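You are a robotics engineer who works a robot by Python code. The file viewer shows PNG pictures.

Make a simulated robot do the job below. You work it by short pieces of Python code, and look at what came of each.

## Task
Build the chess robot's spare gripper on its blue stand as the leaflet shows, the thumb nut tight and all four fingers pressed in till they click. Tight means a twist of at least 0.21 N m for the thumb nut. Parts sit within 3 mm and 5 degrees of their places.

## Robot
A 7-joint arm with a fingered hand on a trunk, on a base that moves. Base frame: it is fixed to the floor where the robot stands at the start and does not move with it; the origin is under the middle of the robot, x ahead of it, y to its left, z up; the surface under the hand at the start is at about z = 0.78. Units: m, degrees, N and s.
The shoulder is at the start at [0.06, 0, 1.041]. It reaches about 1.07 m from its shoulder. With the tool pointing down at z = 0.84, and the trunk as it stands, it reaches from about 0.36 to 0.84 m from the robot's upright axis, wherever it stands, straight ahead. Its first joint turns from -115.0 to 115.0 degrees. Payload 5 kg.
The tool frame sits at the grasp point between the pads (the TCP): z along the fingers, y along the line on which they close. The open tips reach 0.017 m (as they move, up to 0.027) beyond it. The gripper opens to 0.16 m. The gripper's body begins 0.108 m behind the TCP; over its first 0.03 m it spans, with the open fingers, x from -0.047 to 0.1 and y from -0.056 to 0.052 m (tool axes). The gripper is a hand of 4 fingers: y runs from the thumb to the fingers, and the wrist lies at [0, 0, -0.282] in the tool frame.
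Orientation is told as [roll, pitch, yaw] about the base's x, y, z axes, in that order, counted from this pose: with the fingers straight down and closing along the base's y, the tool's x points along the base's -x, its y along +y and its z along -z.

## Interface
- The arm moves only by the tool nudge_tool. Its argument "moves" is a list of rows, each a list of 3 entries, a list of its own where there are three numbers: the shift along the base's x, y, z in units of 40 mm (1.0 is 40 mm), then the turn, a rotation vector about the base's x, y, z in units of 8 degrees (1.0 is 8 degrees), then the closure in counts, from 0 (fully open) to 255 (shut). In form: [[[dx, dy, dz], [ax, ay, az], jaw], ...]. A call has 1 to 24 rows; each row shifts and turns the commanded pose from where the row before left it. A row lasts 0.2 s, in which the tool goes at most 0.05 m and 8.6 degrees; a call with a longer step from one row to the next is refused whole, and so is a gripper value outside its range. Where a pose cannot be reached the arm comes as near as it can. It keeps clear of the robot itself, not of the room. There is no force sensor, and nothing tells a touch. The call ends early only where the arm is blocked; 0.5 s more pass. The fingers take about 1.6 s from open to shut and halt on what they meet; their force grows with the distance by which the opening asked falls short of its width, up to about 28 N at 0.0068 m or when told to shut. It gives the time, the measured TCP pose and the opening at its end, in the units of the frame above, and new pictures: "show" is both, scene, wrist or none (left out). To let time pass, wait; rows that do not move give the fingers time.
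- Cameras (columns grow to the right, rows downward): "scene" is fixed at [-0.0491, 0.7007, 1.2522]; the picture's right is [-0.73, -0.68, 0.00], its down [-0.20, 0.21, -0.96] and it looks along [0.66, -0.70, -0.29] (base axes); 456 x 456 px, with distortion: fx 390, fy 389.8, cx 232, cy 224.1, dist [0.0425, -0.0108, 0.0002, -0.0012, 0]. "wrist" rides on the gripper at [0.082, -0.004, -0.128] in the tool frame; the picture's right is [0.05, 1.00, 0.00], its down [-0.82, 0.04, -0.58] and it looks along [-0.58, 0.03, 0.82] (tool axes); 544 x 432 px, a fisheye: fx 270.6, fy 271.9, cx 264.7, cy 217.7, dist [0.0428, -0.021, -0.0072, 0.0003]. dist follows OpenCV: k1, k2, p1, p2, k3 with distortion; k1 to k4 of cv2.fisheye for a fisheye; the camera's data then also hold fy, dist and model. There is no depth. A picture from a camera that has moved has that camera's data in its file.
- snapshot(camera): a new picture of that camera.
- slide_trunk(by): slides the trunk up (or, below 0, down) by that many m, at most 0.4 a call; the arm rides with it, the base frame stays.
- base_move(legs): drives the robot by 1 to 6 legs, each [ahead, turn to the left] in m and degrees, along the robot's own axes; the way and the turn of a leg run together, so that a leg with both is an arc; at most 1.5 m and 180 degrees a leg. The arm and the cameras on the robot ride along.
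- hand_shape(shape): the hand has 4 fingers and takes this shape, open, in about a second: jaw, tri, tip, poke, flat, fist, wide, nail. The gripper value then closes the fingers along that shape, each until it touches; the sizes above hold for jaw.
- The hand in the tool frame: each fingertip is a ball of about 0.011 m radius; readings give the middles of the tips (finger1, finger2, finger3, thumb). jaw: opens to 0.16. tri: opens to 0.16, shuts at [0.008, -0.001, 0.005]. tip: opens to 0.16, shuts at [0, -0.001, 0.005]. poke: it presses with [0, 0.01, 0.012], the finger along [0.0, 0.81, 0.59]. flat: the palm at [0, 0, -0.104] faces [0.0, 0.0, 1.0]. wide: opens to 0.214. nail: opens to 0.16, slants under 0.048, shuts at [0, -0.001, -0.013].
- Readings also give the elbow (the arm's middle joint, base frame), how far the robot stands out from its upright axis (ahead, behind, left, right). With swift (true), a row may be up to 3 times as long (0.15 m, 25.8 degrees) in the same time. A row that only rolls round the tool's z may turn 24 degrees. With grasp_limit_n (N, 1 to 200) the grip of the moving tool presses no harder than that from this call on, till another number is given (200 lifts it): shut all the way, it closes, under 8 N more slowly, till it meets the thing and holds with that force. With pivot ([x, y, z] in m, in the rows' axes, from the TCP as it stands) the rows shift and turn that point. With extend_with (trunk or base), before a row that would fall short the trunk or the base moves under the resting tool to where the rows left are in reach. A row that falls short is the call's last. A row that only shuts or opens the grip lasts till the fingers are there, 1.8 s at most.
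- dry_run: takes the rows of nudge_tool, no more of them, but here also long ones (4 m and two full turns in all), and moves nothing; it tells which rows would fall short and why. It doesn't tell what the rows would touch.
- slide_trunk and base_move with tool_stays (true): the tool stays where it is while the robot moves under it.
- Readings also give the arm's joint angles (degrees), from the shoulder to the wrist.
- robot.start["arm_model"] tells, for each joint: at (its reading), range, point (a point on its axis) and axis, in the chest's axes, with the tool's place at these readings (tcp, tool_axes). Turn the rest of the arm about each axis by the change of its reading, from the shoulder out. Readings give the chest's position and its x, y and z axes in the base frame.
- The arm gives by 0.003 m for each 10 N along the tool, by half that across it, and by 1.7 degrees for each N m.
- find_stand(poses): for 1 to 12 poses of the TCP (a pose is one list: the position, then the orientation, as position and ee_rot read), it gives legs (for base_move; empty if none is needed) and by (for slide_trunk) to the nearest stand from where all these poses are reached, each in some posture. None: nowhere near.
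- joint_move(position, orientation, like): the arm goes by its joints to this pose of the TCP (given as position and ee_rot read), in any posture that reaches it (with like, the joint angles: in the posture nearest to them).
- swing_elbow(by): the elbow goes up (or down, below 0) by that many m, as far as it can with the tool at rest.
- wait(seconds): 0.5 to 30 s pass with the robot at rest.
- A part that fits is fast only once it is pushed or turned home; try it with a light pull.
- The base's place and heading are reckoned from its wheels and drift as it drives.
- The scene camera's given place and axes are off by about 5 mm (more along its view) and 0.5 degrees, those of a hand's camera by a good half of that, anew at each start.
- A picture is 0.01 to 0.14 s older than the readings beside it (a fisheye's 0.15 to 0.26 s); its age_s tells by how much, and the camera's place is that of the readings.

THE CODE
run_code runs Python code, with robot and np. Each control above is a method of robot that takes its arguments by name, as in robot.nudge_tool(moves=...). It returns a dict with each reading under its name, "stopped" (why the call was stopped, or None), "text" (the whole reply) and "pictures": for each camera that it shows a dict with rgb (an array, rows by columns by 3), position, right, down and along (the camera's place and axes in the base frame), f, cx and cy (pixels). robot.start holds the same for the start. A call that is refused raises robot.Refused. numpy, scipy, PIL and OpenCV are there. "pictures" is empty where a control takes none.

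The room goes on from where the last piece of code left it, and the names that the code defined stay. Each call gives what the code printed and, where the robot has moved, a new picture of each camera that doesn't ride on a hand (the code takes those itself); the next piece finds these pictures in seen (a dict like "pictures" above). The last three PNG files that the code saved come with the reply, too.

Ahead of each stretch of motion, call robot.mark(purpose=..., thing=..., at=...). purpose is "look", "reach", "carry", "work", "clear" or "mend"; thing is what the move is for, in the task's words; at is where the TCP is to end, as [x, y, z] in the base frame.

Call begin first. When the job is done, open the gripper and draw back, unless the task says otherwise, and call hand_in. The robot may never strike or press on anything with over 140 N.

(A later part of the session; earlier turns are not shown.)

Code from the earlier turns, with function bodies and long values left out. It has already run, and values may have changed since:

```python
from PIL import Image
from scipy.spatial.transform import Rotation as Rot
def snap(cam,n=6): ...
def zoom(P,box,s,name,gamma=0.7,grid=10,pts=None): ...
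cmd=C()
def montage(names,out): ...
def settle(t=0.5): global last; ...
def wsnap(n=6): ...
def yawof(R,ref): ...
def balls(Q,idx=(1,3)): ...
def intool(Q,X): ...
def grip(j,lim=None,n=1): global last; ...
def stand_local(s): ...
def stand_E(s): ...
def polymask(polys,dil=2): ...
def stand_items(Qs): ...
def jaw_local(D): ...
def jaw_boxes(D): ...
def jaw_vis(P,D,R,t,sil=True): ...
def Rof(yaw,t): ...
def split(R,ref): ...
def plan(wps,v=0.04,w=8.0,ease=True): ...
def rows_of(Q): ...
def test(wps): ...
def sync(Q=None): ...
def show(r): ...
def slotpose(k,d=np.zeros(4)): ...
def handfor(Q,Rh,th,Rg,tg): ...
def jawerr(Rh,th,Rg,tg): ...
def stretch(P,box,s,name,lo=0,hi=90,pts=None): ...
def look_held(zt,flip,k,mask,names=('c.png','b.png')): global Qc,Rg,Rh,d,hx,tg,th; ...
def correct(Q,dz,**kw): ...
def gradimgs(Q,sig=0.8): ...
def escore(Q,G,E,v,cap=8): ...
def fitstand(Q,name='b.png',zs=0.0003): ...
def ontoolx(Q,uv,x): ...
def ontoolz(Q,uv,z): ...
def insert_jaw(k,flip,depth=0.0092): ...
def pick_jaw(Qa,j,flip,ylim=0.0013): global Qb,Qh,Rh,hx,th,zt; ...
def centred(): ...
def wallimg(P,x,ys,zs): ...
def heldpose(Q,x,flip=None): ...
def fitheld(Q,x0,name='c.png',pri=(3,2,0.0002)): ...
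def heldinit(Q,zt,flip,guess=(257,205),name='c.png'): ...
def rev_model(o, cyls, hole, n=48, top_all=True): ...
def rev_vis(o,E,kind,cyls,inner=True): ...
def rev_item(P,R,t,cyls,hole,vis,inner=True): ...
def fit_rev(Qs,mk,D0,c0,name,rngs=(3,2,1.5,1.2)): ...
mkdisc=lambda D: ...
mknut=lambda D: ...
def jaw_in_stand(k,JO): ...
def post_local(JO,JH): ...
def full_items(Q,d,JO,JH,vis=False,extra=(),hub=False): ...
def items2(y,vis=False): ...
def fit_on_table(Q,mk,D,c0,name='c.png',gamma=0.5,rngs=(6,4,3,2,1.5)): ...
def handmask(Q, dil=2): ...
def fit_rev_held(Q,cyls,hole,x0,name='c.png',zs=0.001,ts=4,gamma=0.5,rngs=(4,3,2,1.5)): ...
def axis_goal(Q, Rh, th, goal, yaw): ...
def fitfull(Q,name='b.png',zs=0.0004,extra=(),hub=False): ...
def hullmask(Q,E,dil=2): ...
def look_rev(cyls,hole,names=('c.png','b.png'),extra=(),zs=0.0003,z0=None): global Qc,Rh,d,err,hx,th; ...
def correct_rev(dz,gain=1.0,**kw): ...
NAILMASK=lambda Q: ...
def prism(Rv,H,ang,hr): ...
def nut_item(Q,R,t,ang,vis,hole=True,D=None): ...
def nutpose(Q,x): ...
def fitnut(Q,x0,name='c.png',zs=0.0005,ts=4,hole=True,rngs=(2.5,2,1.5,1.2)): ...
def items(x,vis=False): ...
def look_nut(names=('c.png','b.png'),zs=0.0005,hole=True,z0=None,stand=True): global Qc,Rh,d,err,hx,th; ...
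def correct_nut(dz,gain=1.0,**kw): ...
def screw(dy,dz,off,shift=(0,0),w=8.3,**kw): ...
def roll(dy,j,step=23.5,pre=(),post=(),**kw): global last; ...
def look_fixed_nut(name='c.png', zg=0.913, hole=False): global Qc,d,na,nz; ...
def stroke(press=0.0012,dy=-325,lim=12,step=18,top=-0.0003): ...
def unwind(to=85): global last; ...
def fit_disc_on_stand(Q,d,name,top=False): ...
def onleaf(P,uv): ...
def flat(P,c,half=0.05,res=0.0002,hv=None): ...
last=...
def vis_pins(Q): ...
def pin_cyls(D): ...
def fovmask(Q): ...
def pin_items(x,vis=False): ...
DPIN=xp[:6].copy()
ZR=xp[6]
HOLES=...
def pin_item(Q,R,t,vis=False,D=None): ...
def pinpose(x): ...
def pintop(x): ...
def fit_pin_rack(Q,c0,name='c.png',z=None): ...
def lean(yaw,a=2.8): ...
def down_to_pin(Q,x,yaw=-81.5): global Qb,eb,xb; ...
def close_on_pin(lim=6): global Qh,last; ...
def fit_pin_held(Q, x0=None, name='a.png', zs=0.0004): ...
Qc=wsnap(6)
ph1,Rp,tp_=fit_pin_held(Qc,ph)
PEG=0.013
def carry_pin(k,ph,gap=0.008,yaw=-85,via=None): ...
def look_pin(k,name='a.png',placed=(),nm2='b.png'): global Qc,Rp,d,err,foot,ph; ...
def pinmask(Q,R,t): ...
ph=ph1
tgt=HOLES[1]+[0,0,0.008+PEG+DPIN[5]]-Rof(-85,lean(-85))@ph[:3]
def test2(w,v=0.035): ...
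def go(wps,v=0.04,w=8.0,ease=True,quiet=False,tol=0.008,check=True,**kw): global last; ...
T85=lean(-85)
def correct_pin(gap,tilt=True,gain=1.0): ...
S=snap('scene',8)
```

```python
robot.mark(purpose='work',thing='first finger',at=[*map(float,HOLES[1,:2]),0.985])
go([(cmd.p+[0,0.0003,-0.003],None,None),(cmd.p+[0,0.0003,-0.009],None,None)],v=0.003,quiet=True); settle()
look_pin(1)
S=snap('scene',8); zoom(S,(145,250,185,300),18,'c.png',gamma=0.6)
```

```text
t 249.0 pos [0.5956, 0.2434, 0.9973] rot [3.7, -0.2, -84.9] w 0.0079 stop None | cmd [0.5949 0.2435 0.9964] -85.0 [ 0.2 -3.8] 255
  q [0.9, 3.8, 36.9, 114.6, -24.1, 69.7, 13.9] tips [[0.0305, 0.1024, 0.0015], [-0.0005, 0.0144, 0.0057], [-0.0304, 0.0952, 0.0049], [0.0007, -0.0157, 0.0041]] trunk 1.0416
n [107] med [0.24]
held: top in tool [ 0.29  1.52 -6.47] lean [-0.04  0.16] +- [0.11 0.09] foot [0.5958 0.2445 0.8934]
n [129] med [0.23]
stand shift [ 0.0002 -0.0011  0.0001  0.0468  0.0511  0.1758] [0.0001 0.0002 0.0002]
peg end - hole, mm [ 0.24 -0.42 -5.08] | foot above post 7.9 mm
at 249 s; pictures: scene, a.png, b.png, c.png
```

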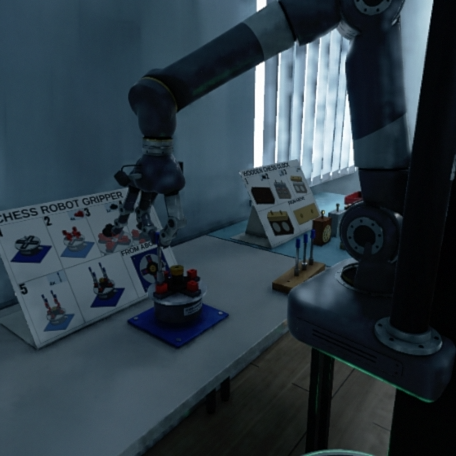

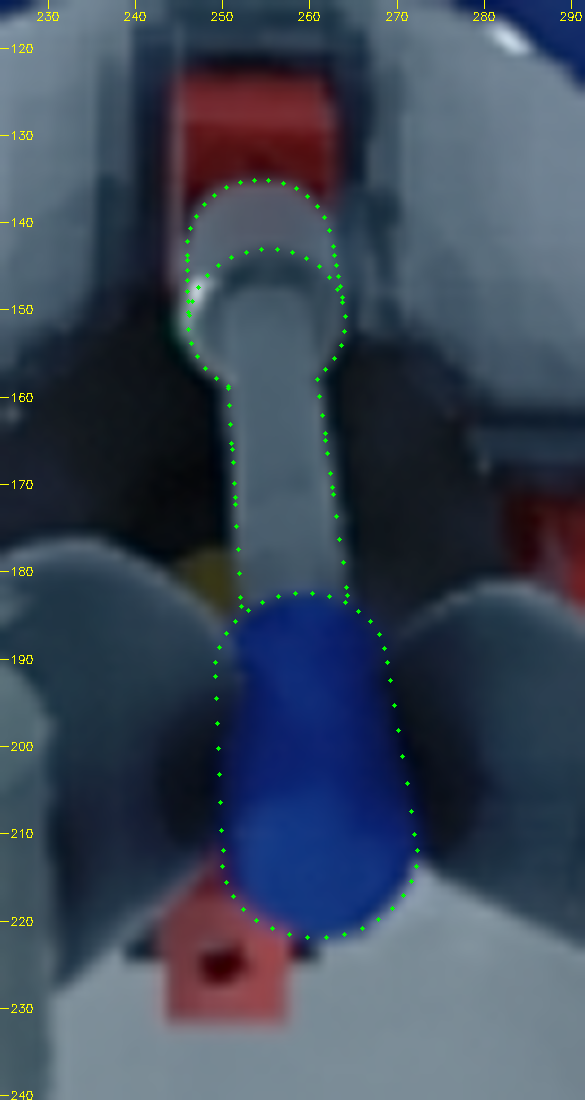

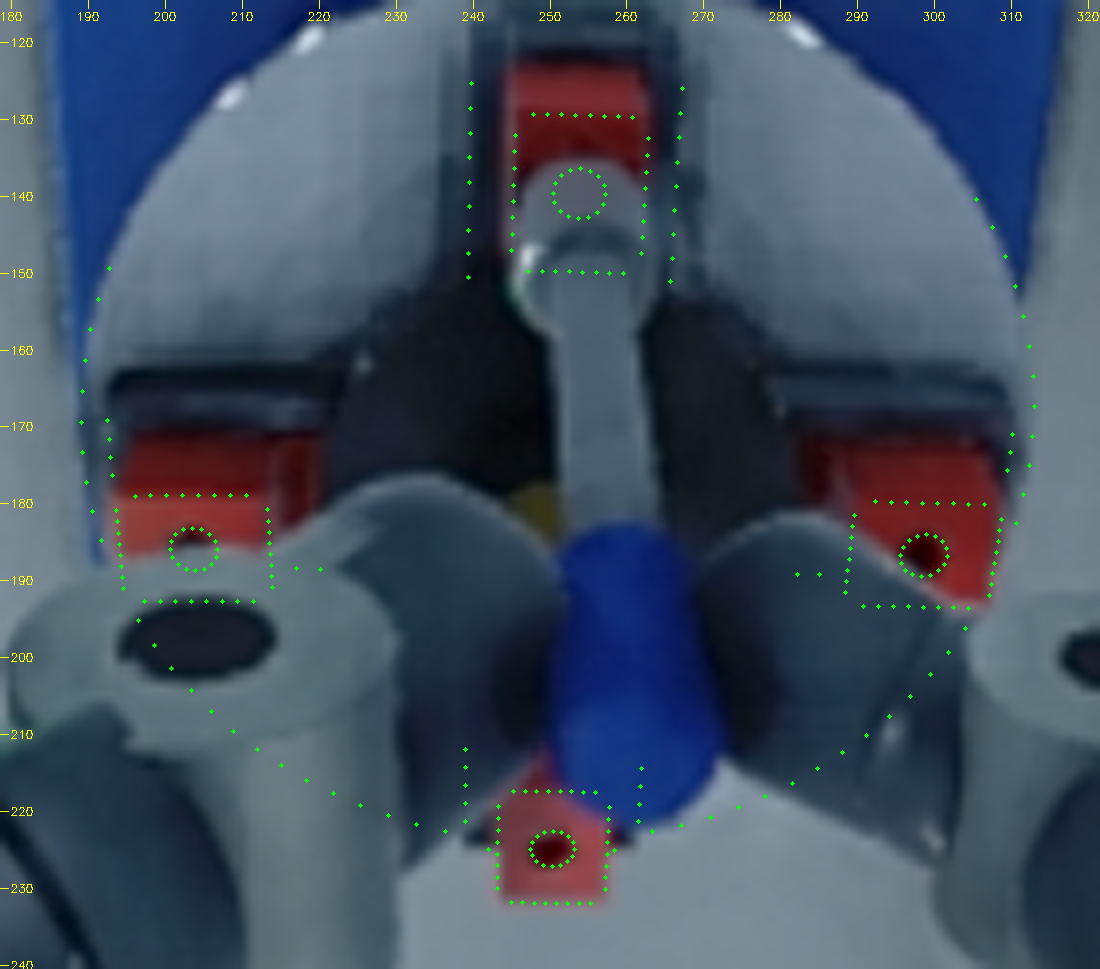

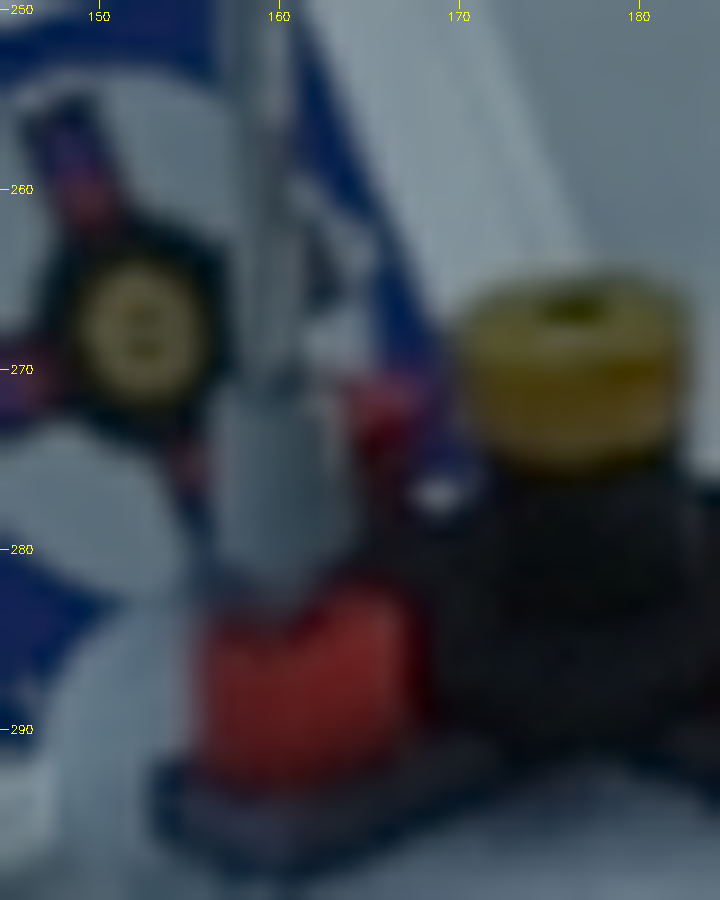

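```python
zh0=ph[2]
go([(cmd.p+[-0.0002,0.0,-0.013],None,None)],v=0.003,quiet=True,grasp_limit_n=28,tol=0.02); settle()
look_pin(1); print('give mm',(Qc['tp']-cmd.p)*1000)
S=snap('scene',8); zoom(S,(145,250,185,300),18,'c.png',gamma=0.6)
```

```text
t 250.8 pos [0.5957, 0.2447, 0.9855] rot [3.9, -0.1, -84.8] w 0.0082 stop None | cmd [0.5947 0.2435 0.9834] -85.0 [ 0.2 -3.8] 255
  q [0.6, 4.5, 36.9, 115.7, -24.1, 67.5, 15.4] tips [[0.0301, 0.1019, 0.0017], [-0.0005, 0.0144, 0.0057], [-0.0303, 0.0954, 0.004], [0.0003, -0.0145, 0.0029]] trunk 1.0416
n [105] med [0.24]
held: top in tool [-0.    2.41 -6.83] lean [-0.37  0.52] +- [0.11 0.1 ] foot [0.5961 0.2441 0.8828]
n [119] med [0.24]
stand shift [ 0.0008 -0.001   0.0002  0.1078 -0.1343  0.1109] [0.0001 0.0002 0.0002]
peg end - hole, mm [ -0.14  -1.02 -15.7 ] | foot above post -2.7 mm
give mm [0.4443 1.1389 2.4131]
at 251 s; pictures: scene, a.png, b.png, c.png
```

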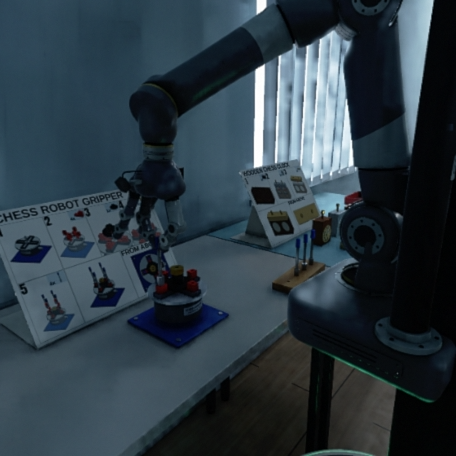

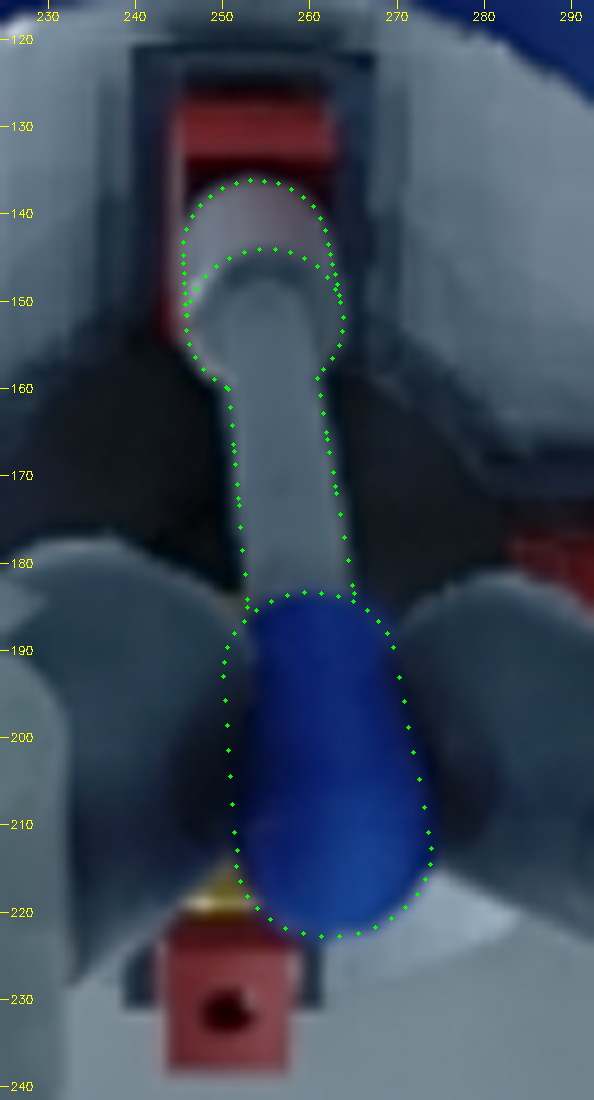

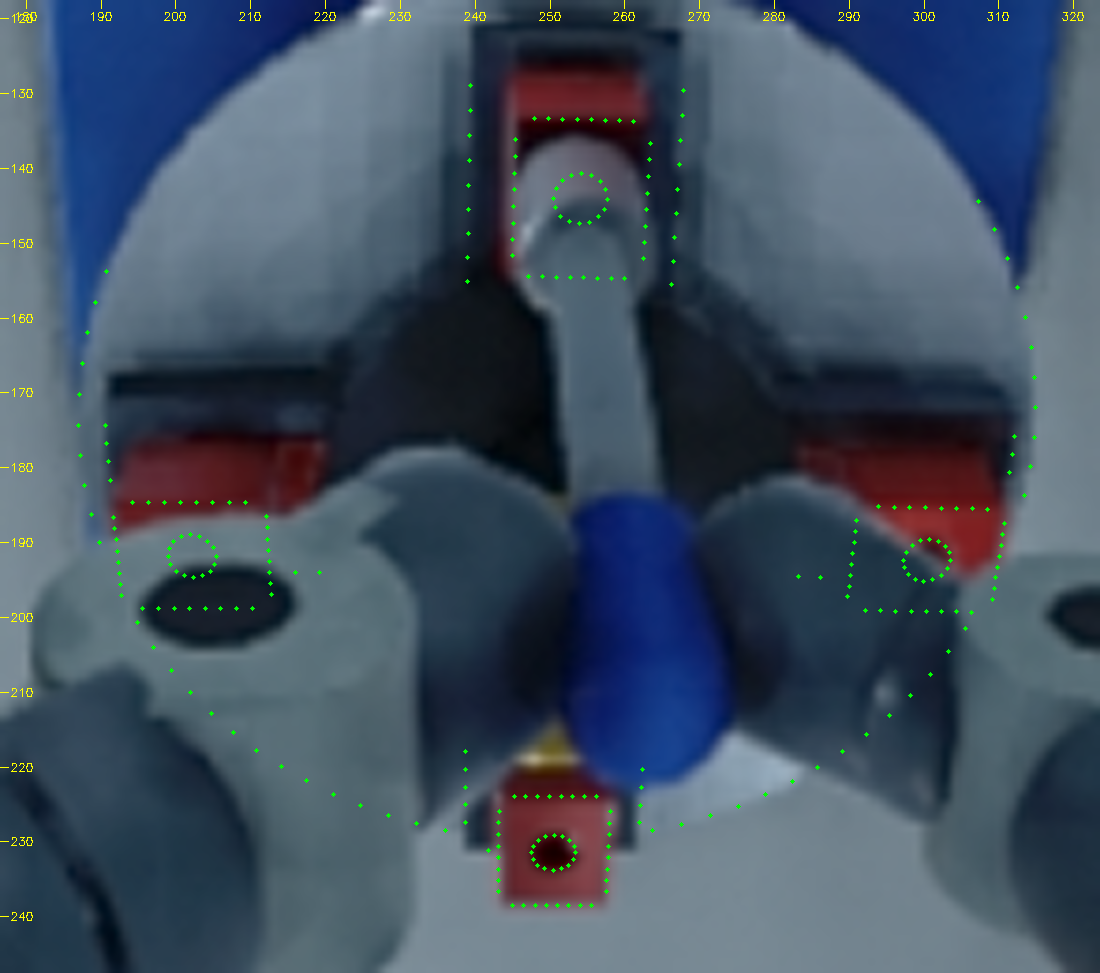

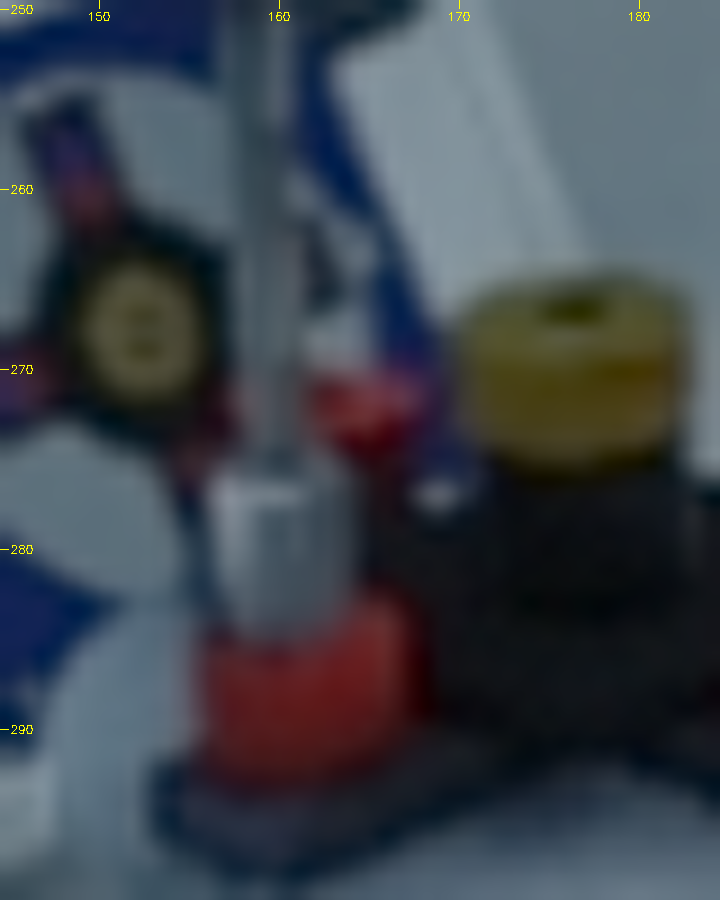

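```python
S1=S; Qc1=Qc
go([(cmd.p+[0,0.0,-0.007],None,None)],v=0.0025,quiet=True,tol=0.02); settle()
look_pin(1); print('give mm',(Qc['tp']-cmd.p)*1000)
S=snap('scene',8); zoom(S,(145,250,185,300),18,'c.png',gamma=0.6)
```

```text
t 252.2 pos [0.5951, 0.2446, 0.9844] rot [4.2, 0.1, -84.9] w 0.0089 stop None | cmd [0.5947 0.2435 0.9764] -85.0 [ 0.2 -3.8] 255
  q [0.5, 4.6, 36.9, 115.9, -24.1, 67.0, 15.7] tips [[0.0301, 0.1019, 0.0017], [-0.0005, 0.0144, 0.0057], [-0.0303, 0.0954, 0.004], [0.0007, -0.0139, 0.0028]] trunk 1.0409
n [105] med [0.26]
held: top in tool [-0.06  3.02 -7.26] lean [-0.36  1.06] +- [0.11 0.08] foot [0.5957 0.2446 0.882 ]
n [117] med [0.22]
stand shift [ 0.0005 -0.0006 -0.0001  0.1238 -0.0334  0.0641] [0.0001 0.0002 0.0002]
peg end - hole, mm [ -0.3   -0.9  -16.24] | foot above post -3.2 mm
give mm [0.5424 1.5946 8.0925]
at 252 s; pictures: scene, a.png, b.png, c.png
```

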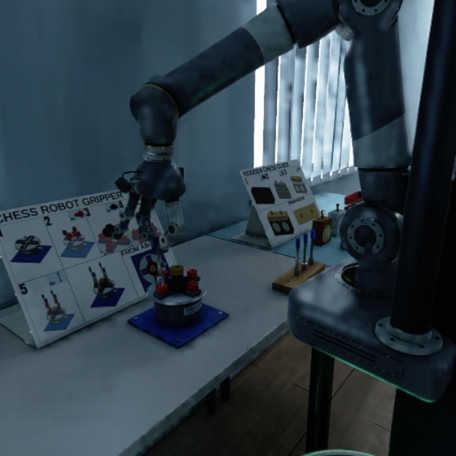

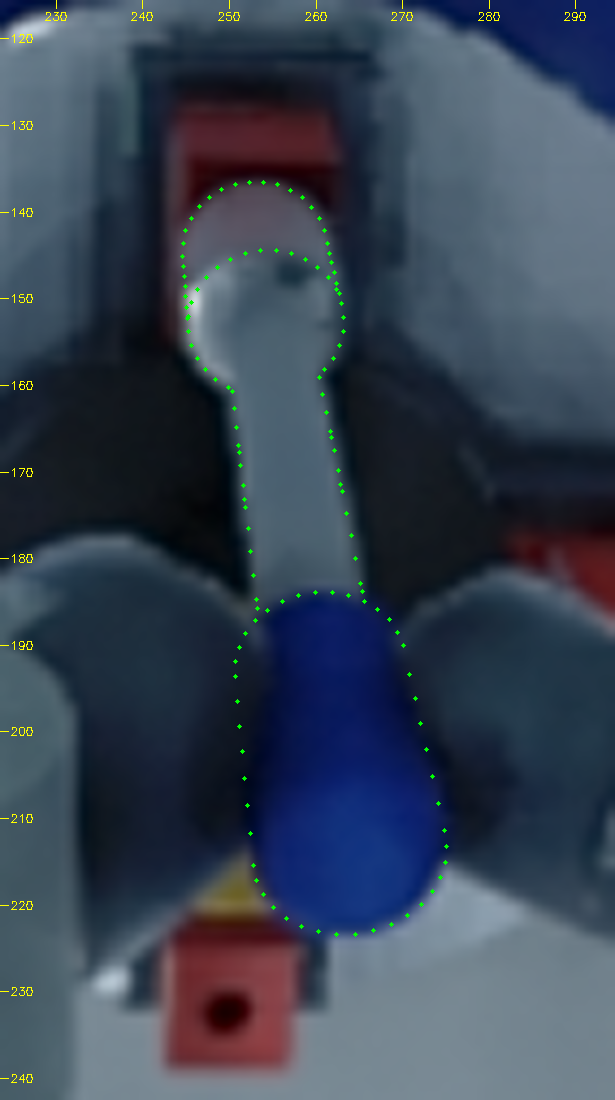

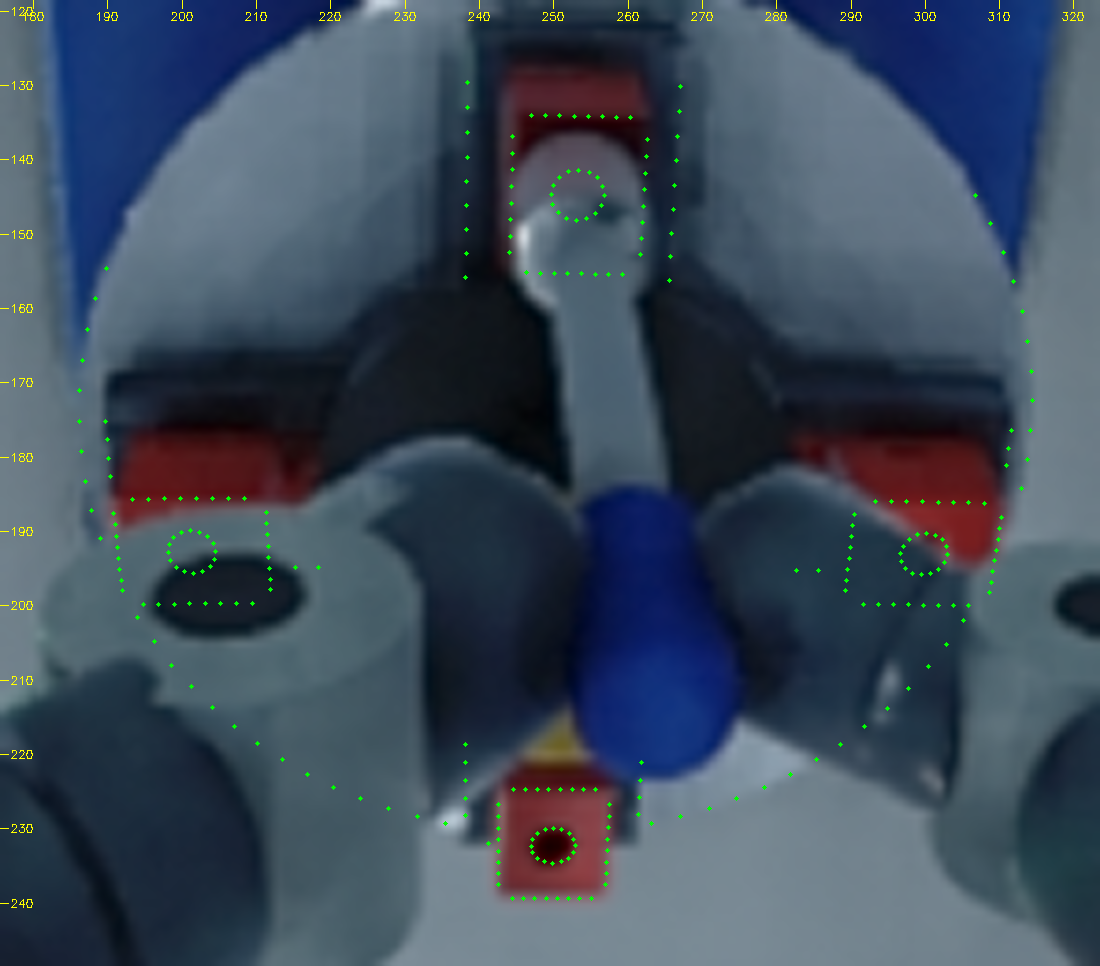

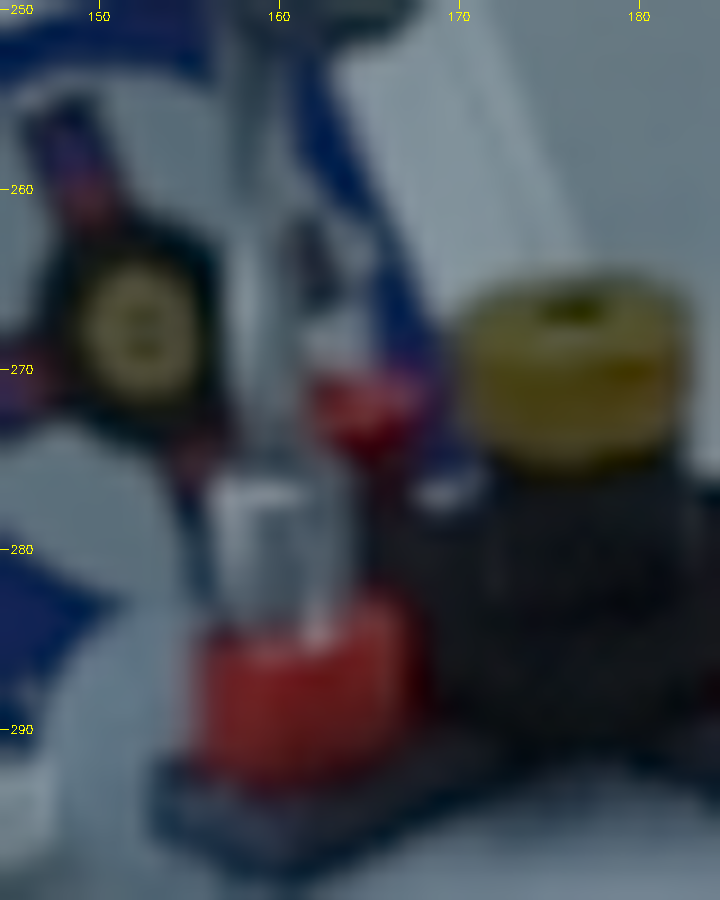

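```python
S2=S; Qc2=Qc
go([(cmd.p+[0,0.0,0.0095],None,None)],v=0.005,quiet=True,tol=0.02); show(last)
Qn=wsnap(4)
go([(cmd.p+[0,0.0,0.006],None,None)],v=0.003,quiet=True,tol=0.02,grasp_limit_n=4); settle()
look_pin(1); print('give mm',(Qc['tp']-cmd.p)*1000)
S=snap('scene',8)
def cmp_scene(Ss,box,name,s=12):
    ns=[]
    for i,P in enumerate(Ss): zoom(P,box,s,f't{i}.png',gamma=0.6); ns.append(f't{i}.png')
    montage(ns,name)
cmp_scene([S1,S2,S],(145,220,180,300),'c.png',10)
```

```text
t 252.9 pos [0.5938, 0.2419, 0.986] rot [3.9, 0.0, -84.9] w 0.0089 stop None | cmd [0.5947 0.2435 0.9859] -85.0 [ 0.2 -3.8] 255
  q [0.6, 4.1, 36.8, 115.8, -23.9, 67.7, 15.1] tips [[0.0301, 0.1019, 0.0017], [-0.0005, 0.0144, 0.0057], [-0.0303, 0.0954, 0.004], [0.0, -0.0157, 0.0032]] trunk 1.0398
t 254.2 pos [0.5962, 0.2444, 0.9911] rot [3.6, -0.1, -84.9] w 0.0078 stop None | cmd [0.5947 0.2435 0.9919] -85.0 [ 0.2 -3.8] 255
  q [0.6, 4.1, 36.7, 115.1, -24.1, 68.8, 14.6] tips [[0.0298, 0.1056, 0.0011], [0.0, 0.0143, 0.0057], [-0.0292, 0.0983, 0.003], [0.0011, -0.0163, 0.0042]] trunk 1.0402
n [108] med [0.25]
held: top in tool [ 1.5   1.91 -7.4 ] lean [-0.56  0.7 ] +- [0.11 0.09] foot [0.5952 0.2447 0.8886]
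n [135] med [0.22]
stand shift [ 0.0005 -0.0011 -0.0002  0.1585  0.0701  0.0876] [0.0001 0.0001 0.0002]
peg end - hole, mm [-0.8  -0.37 -9.52] | foot above post 3.5 mm
give mm [ 0.4805  0.616  -0.7659]
at 254 s; pictures: scene, t1.png, t2.png, c.png
```

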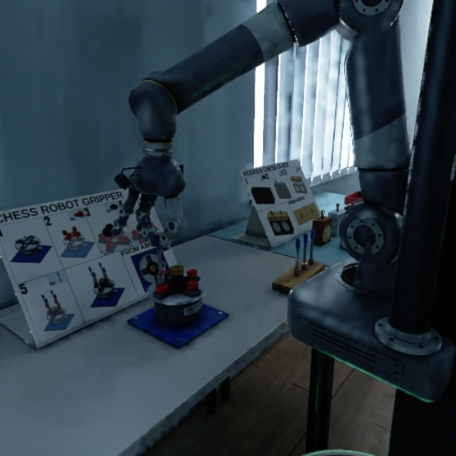

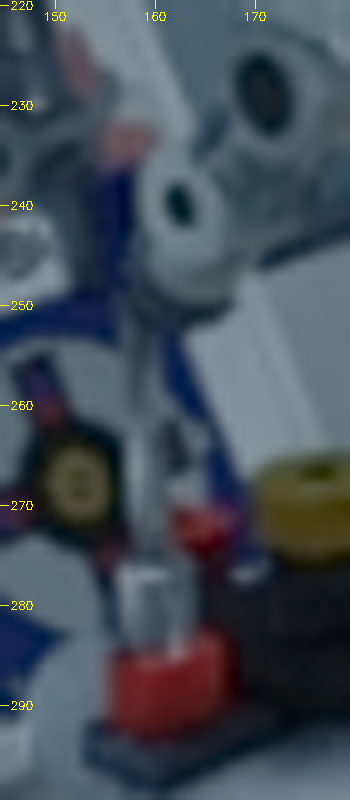

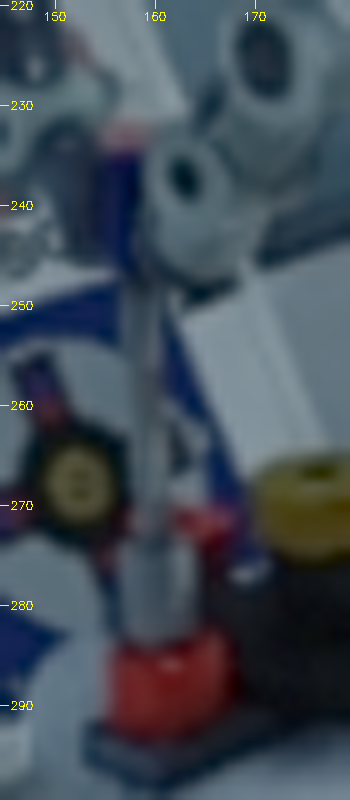

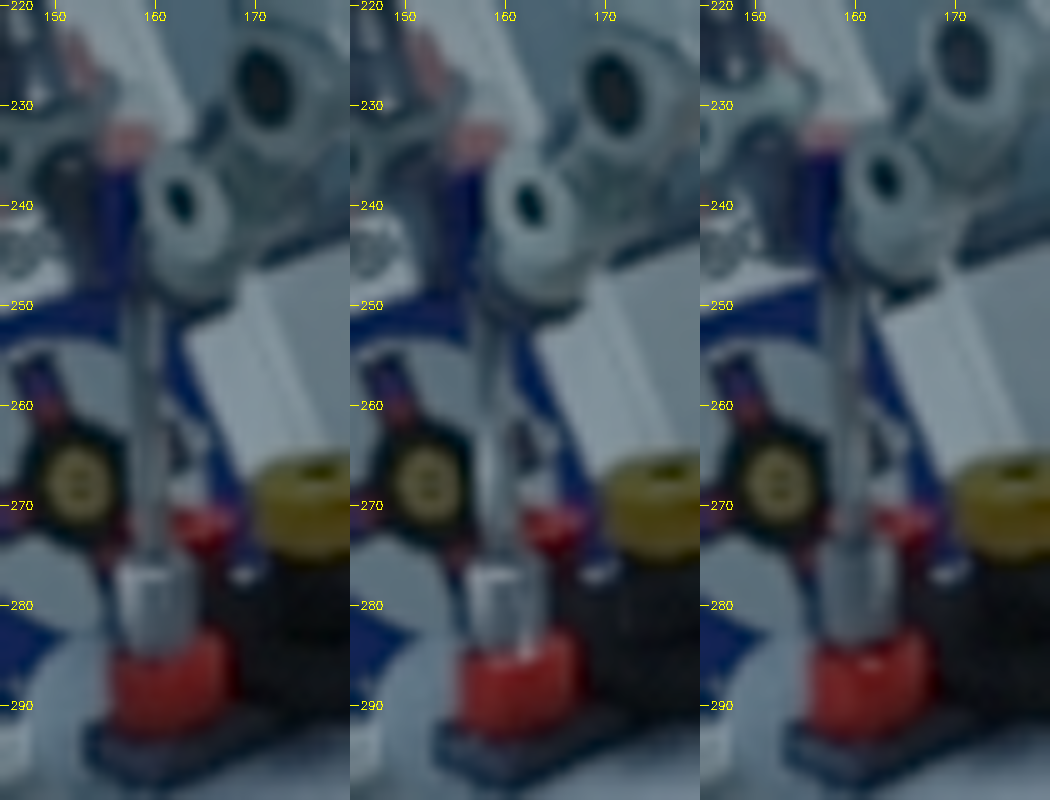

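```python
S3=snap('scene',16); Qc3=Qc
cmp_scene([S1,S2,S3],(150,266,174,298),'a.png',15)
ns=[]
for i,P in enumerate([Qc1,Qc2,Qn,Qc3]): zoom(P,(236,115,272,165),8,f't{i}.png',gamma=0.6); ns.append(f't{i}.png')
montage(ns,'b.png')
def prof(P,u0,u1,v0,v1): return P['rgb'][v0:v1,u0:u1].mean(1)
for P in (S1,S2,S3):
    p=prof(P,159,162,272,298); print(np.round(p[:,0]-p[:,2]).astype(int))
for P in (S1,S2,S3):
    p=prof(P,165,167,278,296); print(np.round(p[:,0]-p[:,2]).astype(int))
for P in (S1,S2,S3):
    p=prof(P,155,158,230,254); print(np.round(p[:,2]-p[:,0]).astype(int))
im=Image.open('a.png'); im.save('a.png')
```

```text
[ -4  -7 -11 -16 -20 -22 -23 -22 -22 -20 -19 -17 -11   4  23  37  40  38
  34  28  20   9  -2 -11 -14 -14]
[-12 -11 -12 -17 -20 -22 -23 -23 -22 -22 -21 -16  -3  20  44  53  52  47
  41  35  25  12  -2 -12 -15 -16]
[ -8 -11 -16 -19 -20 -21 -20 -20 -19 -18 -15  -9   5  25  41  48  49  48
  45  39  29  16   1 -11 -15 -16]
[-1 -3 -4 -2  5 18 32 41 44 41 35 30 22 14  5 -2 -5 -8]
[-2 -4 -5 -3  5 19 35 44 46 42 37 30 22 14  5 -2 -5 -8]
[-1 -3 -4 -2  4 16 30 40 43 41 36 31 24 15  6 -1 -5 -8]
[22 15  4 -4 -6  0 10 20 25 27 27 27 26 26 25 25 25 25 23 22 24 27 28 28]
[22 15  4 -5 -7  0 12 22 24 23 22 21 21 23 25 25 25 24 22 22 23 25 26 27]
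[24 17  6  1  6 16 22 23 23 23 23 24 26 27 28 28 26 26 26 28 30 31 31 30]
at 254 s; pictures: t3.png, b.png, a.png
```

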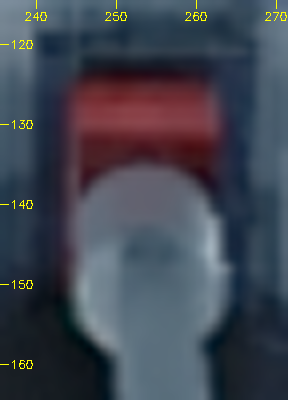

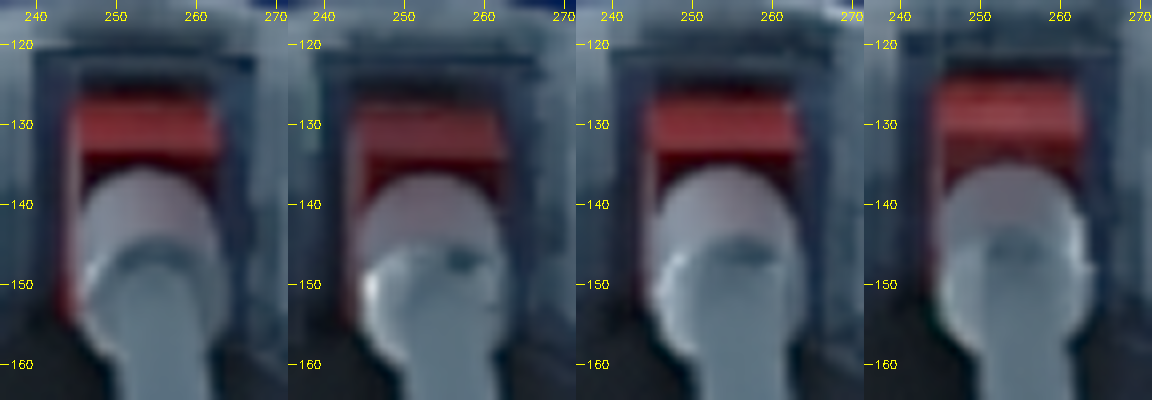

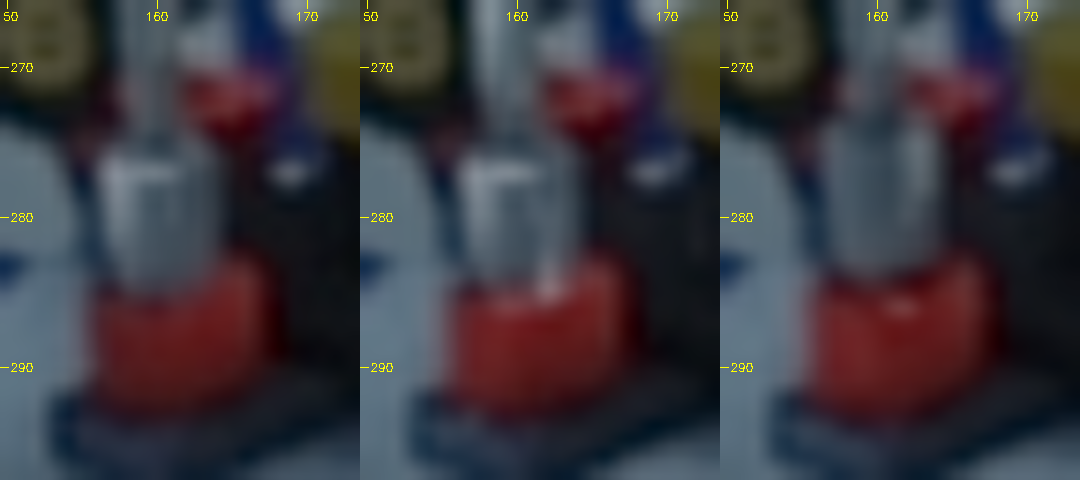

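```python
robot.mark(purpose='work',thing='first finger',at=[*map(float,HOLES[1,:2]),0.985])
go([(cmd.p+[0,0,0.0125],None,None)],v=0.005,quiet=True,grasp_limit_n=28); settle()
ph[:3]=[0.0001,0.002,-0.0052]
look_pin(1)
S=snap('scene',16); zoom(S,(145,250,185,300),18,'c.png',gamma=0.6)
def tipv(P,u0=155,u1=158,v0=222,v1=242):
    p=prof(P,u0,u1,v0,v1); return np.round(p[:,2]-p[:,0]).astype(int)
print(tipv(S))
```

```text
t 255.9 pos [0.595, 0.2438, 1.0037] rot [3.6, -0.1, -84.9] w 0.0073 stop None | cmd [0.5947 0.2435 1.0044] -85.0 [ 0.2 -3.8] 255
  q [0.7, 3.1, 36.6, 114.1, -24.1, 71.0, 13.1] tips [[0.0299, 0.1023, 0.0009], [-0.0002, 0.0133, 0.0062], [-0.0307, 0.0941, 0.0046], [-0.0001, -0.0145, 0.0027]] trunk 1.0402
n [104] med [0.27]
held: top in tool [ 0.05  2.51 -5.48] lean [-0.26  1.79] +- [0.11 0.09] foot [0.5928 0.2438 0.899 ]
n [143] med [0.24]
stand shift [-0.     -0.0012 -0.0007  0.1369  0.0541  0.1614] [0.0001 0.0001 0.0002]
peg end - hole, mm [-2.88 -1.11  1.41] | foot above post 14.4 mm
[27 27 26 26 26 29 36 42 43 40 38 37 38 38 39 39 39 36 31 24]
at 256 s; pictures: scene, a.png, b.png, c.png
```

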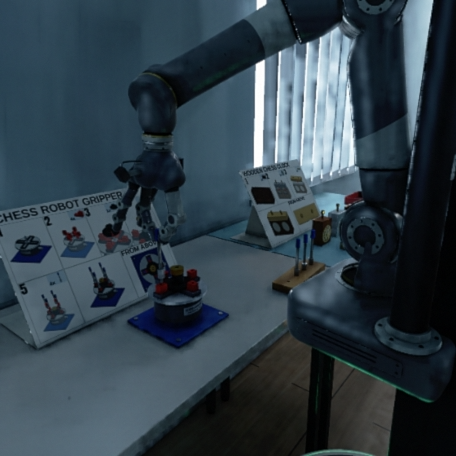

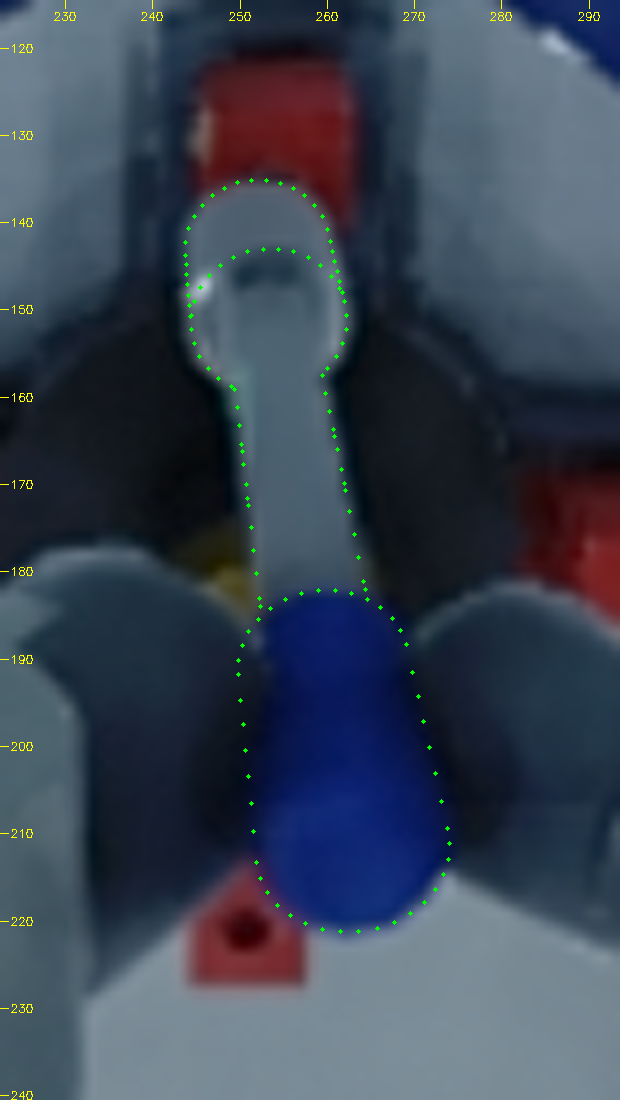

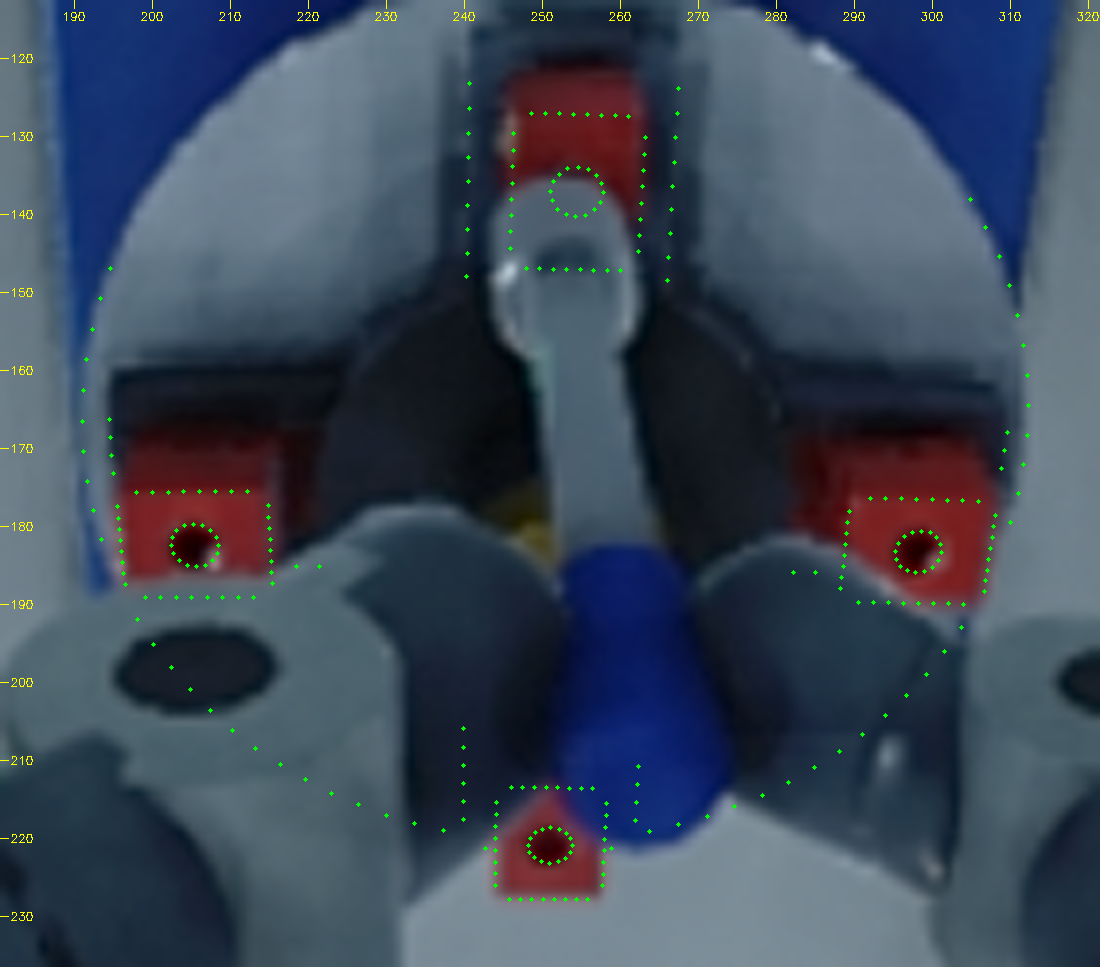

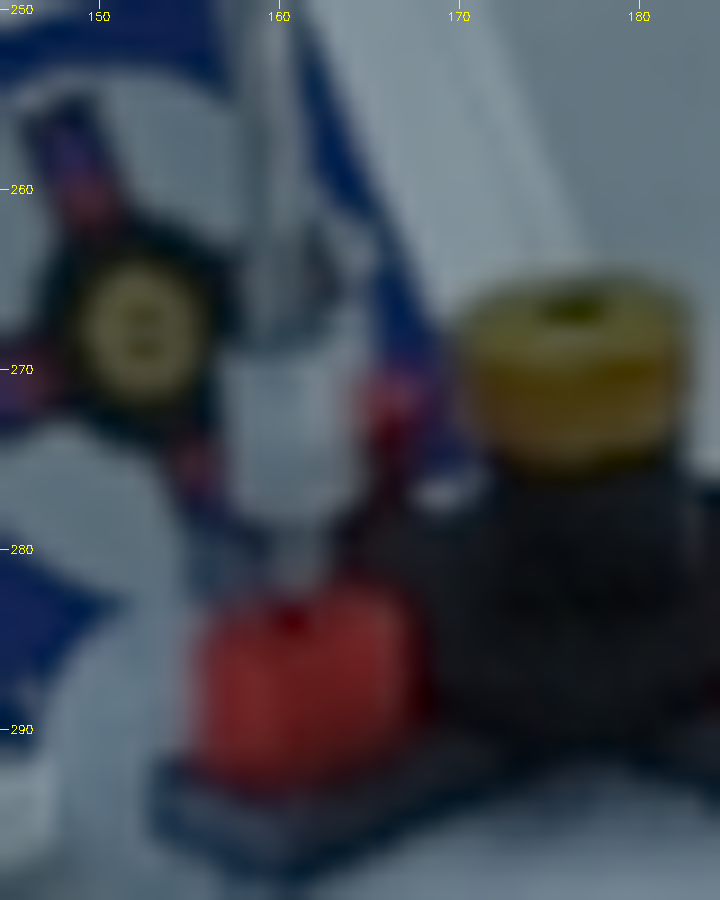

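```python
DPIN[3:]-=0.0022; ZR+=0.0022; PEG=0.011
look_pin(1,None,nm2=None)
correct_pin(0.0022)
look_pin(1)
S=snap('scene',16); zoom(S,(145,250,185,300),18,'c.png',gamma=0.6)
```

```text
n [102] med [0.3]
held: top in tool [ 0.09  2.49 -5.64] lean [0.08 1.85] +- [0.12 0.09] foot [0.5927 0.2445 0.9014]
n [144] med [0.23]
stand shift [-0.     -0.0012 -0.0007  0.1298  0.0549  0.1605] [0.0001 0.0001 0.0002]
peg end - hole, mm [-2.91 -0.37  5.76] | foot above post 16.8 mm
shift mm [-0.74  0.52 -3.56] tilt [-0.08 -1.85]
t 257.1 pos [0.5934, 0.2442, 1.0007] rot [5.4, -0.2, -84.9] w 0.0073 stop None | cmd [0.594  0.244  1.0009] -85.0 [ 0.1 -5.7] 255
  q [0.4, 2.3, 36.8, 115.5, -24.0, 68.5, 14.9] tips [[0.0295, 0.0977, 0.0048], [-0.0002, 0.0133, 0.0062], [-0.03, 0.0953, 0.0054], [-0.0001, -0.0145, 0.0027]] trunk 1.0402
n [104] med [0.28]
held: top in tool [ 0.18  2.44 -5.8 ] lean [-0.01  0.03] +- [0.12 0.1 ] foot [0.5951 0.2456 0.8993]
n [116] med [0.21]
stand shift [-0.0001 -0.001   0.0004  0.099  -0.0675  0.083 ] [0.0001 0.0002 0.0002]
peg end - hole, mm [-0.15  0.61  2.56] | foot above post 13.6 mm
at 257 s; pictures: scene, a.png, b.png, c.png
```

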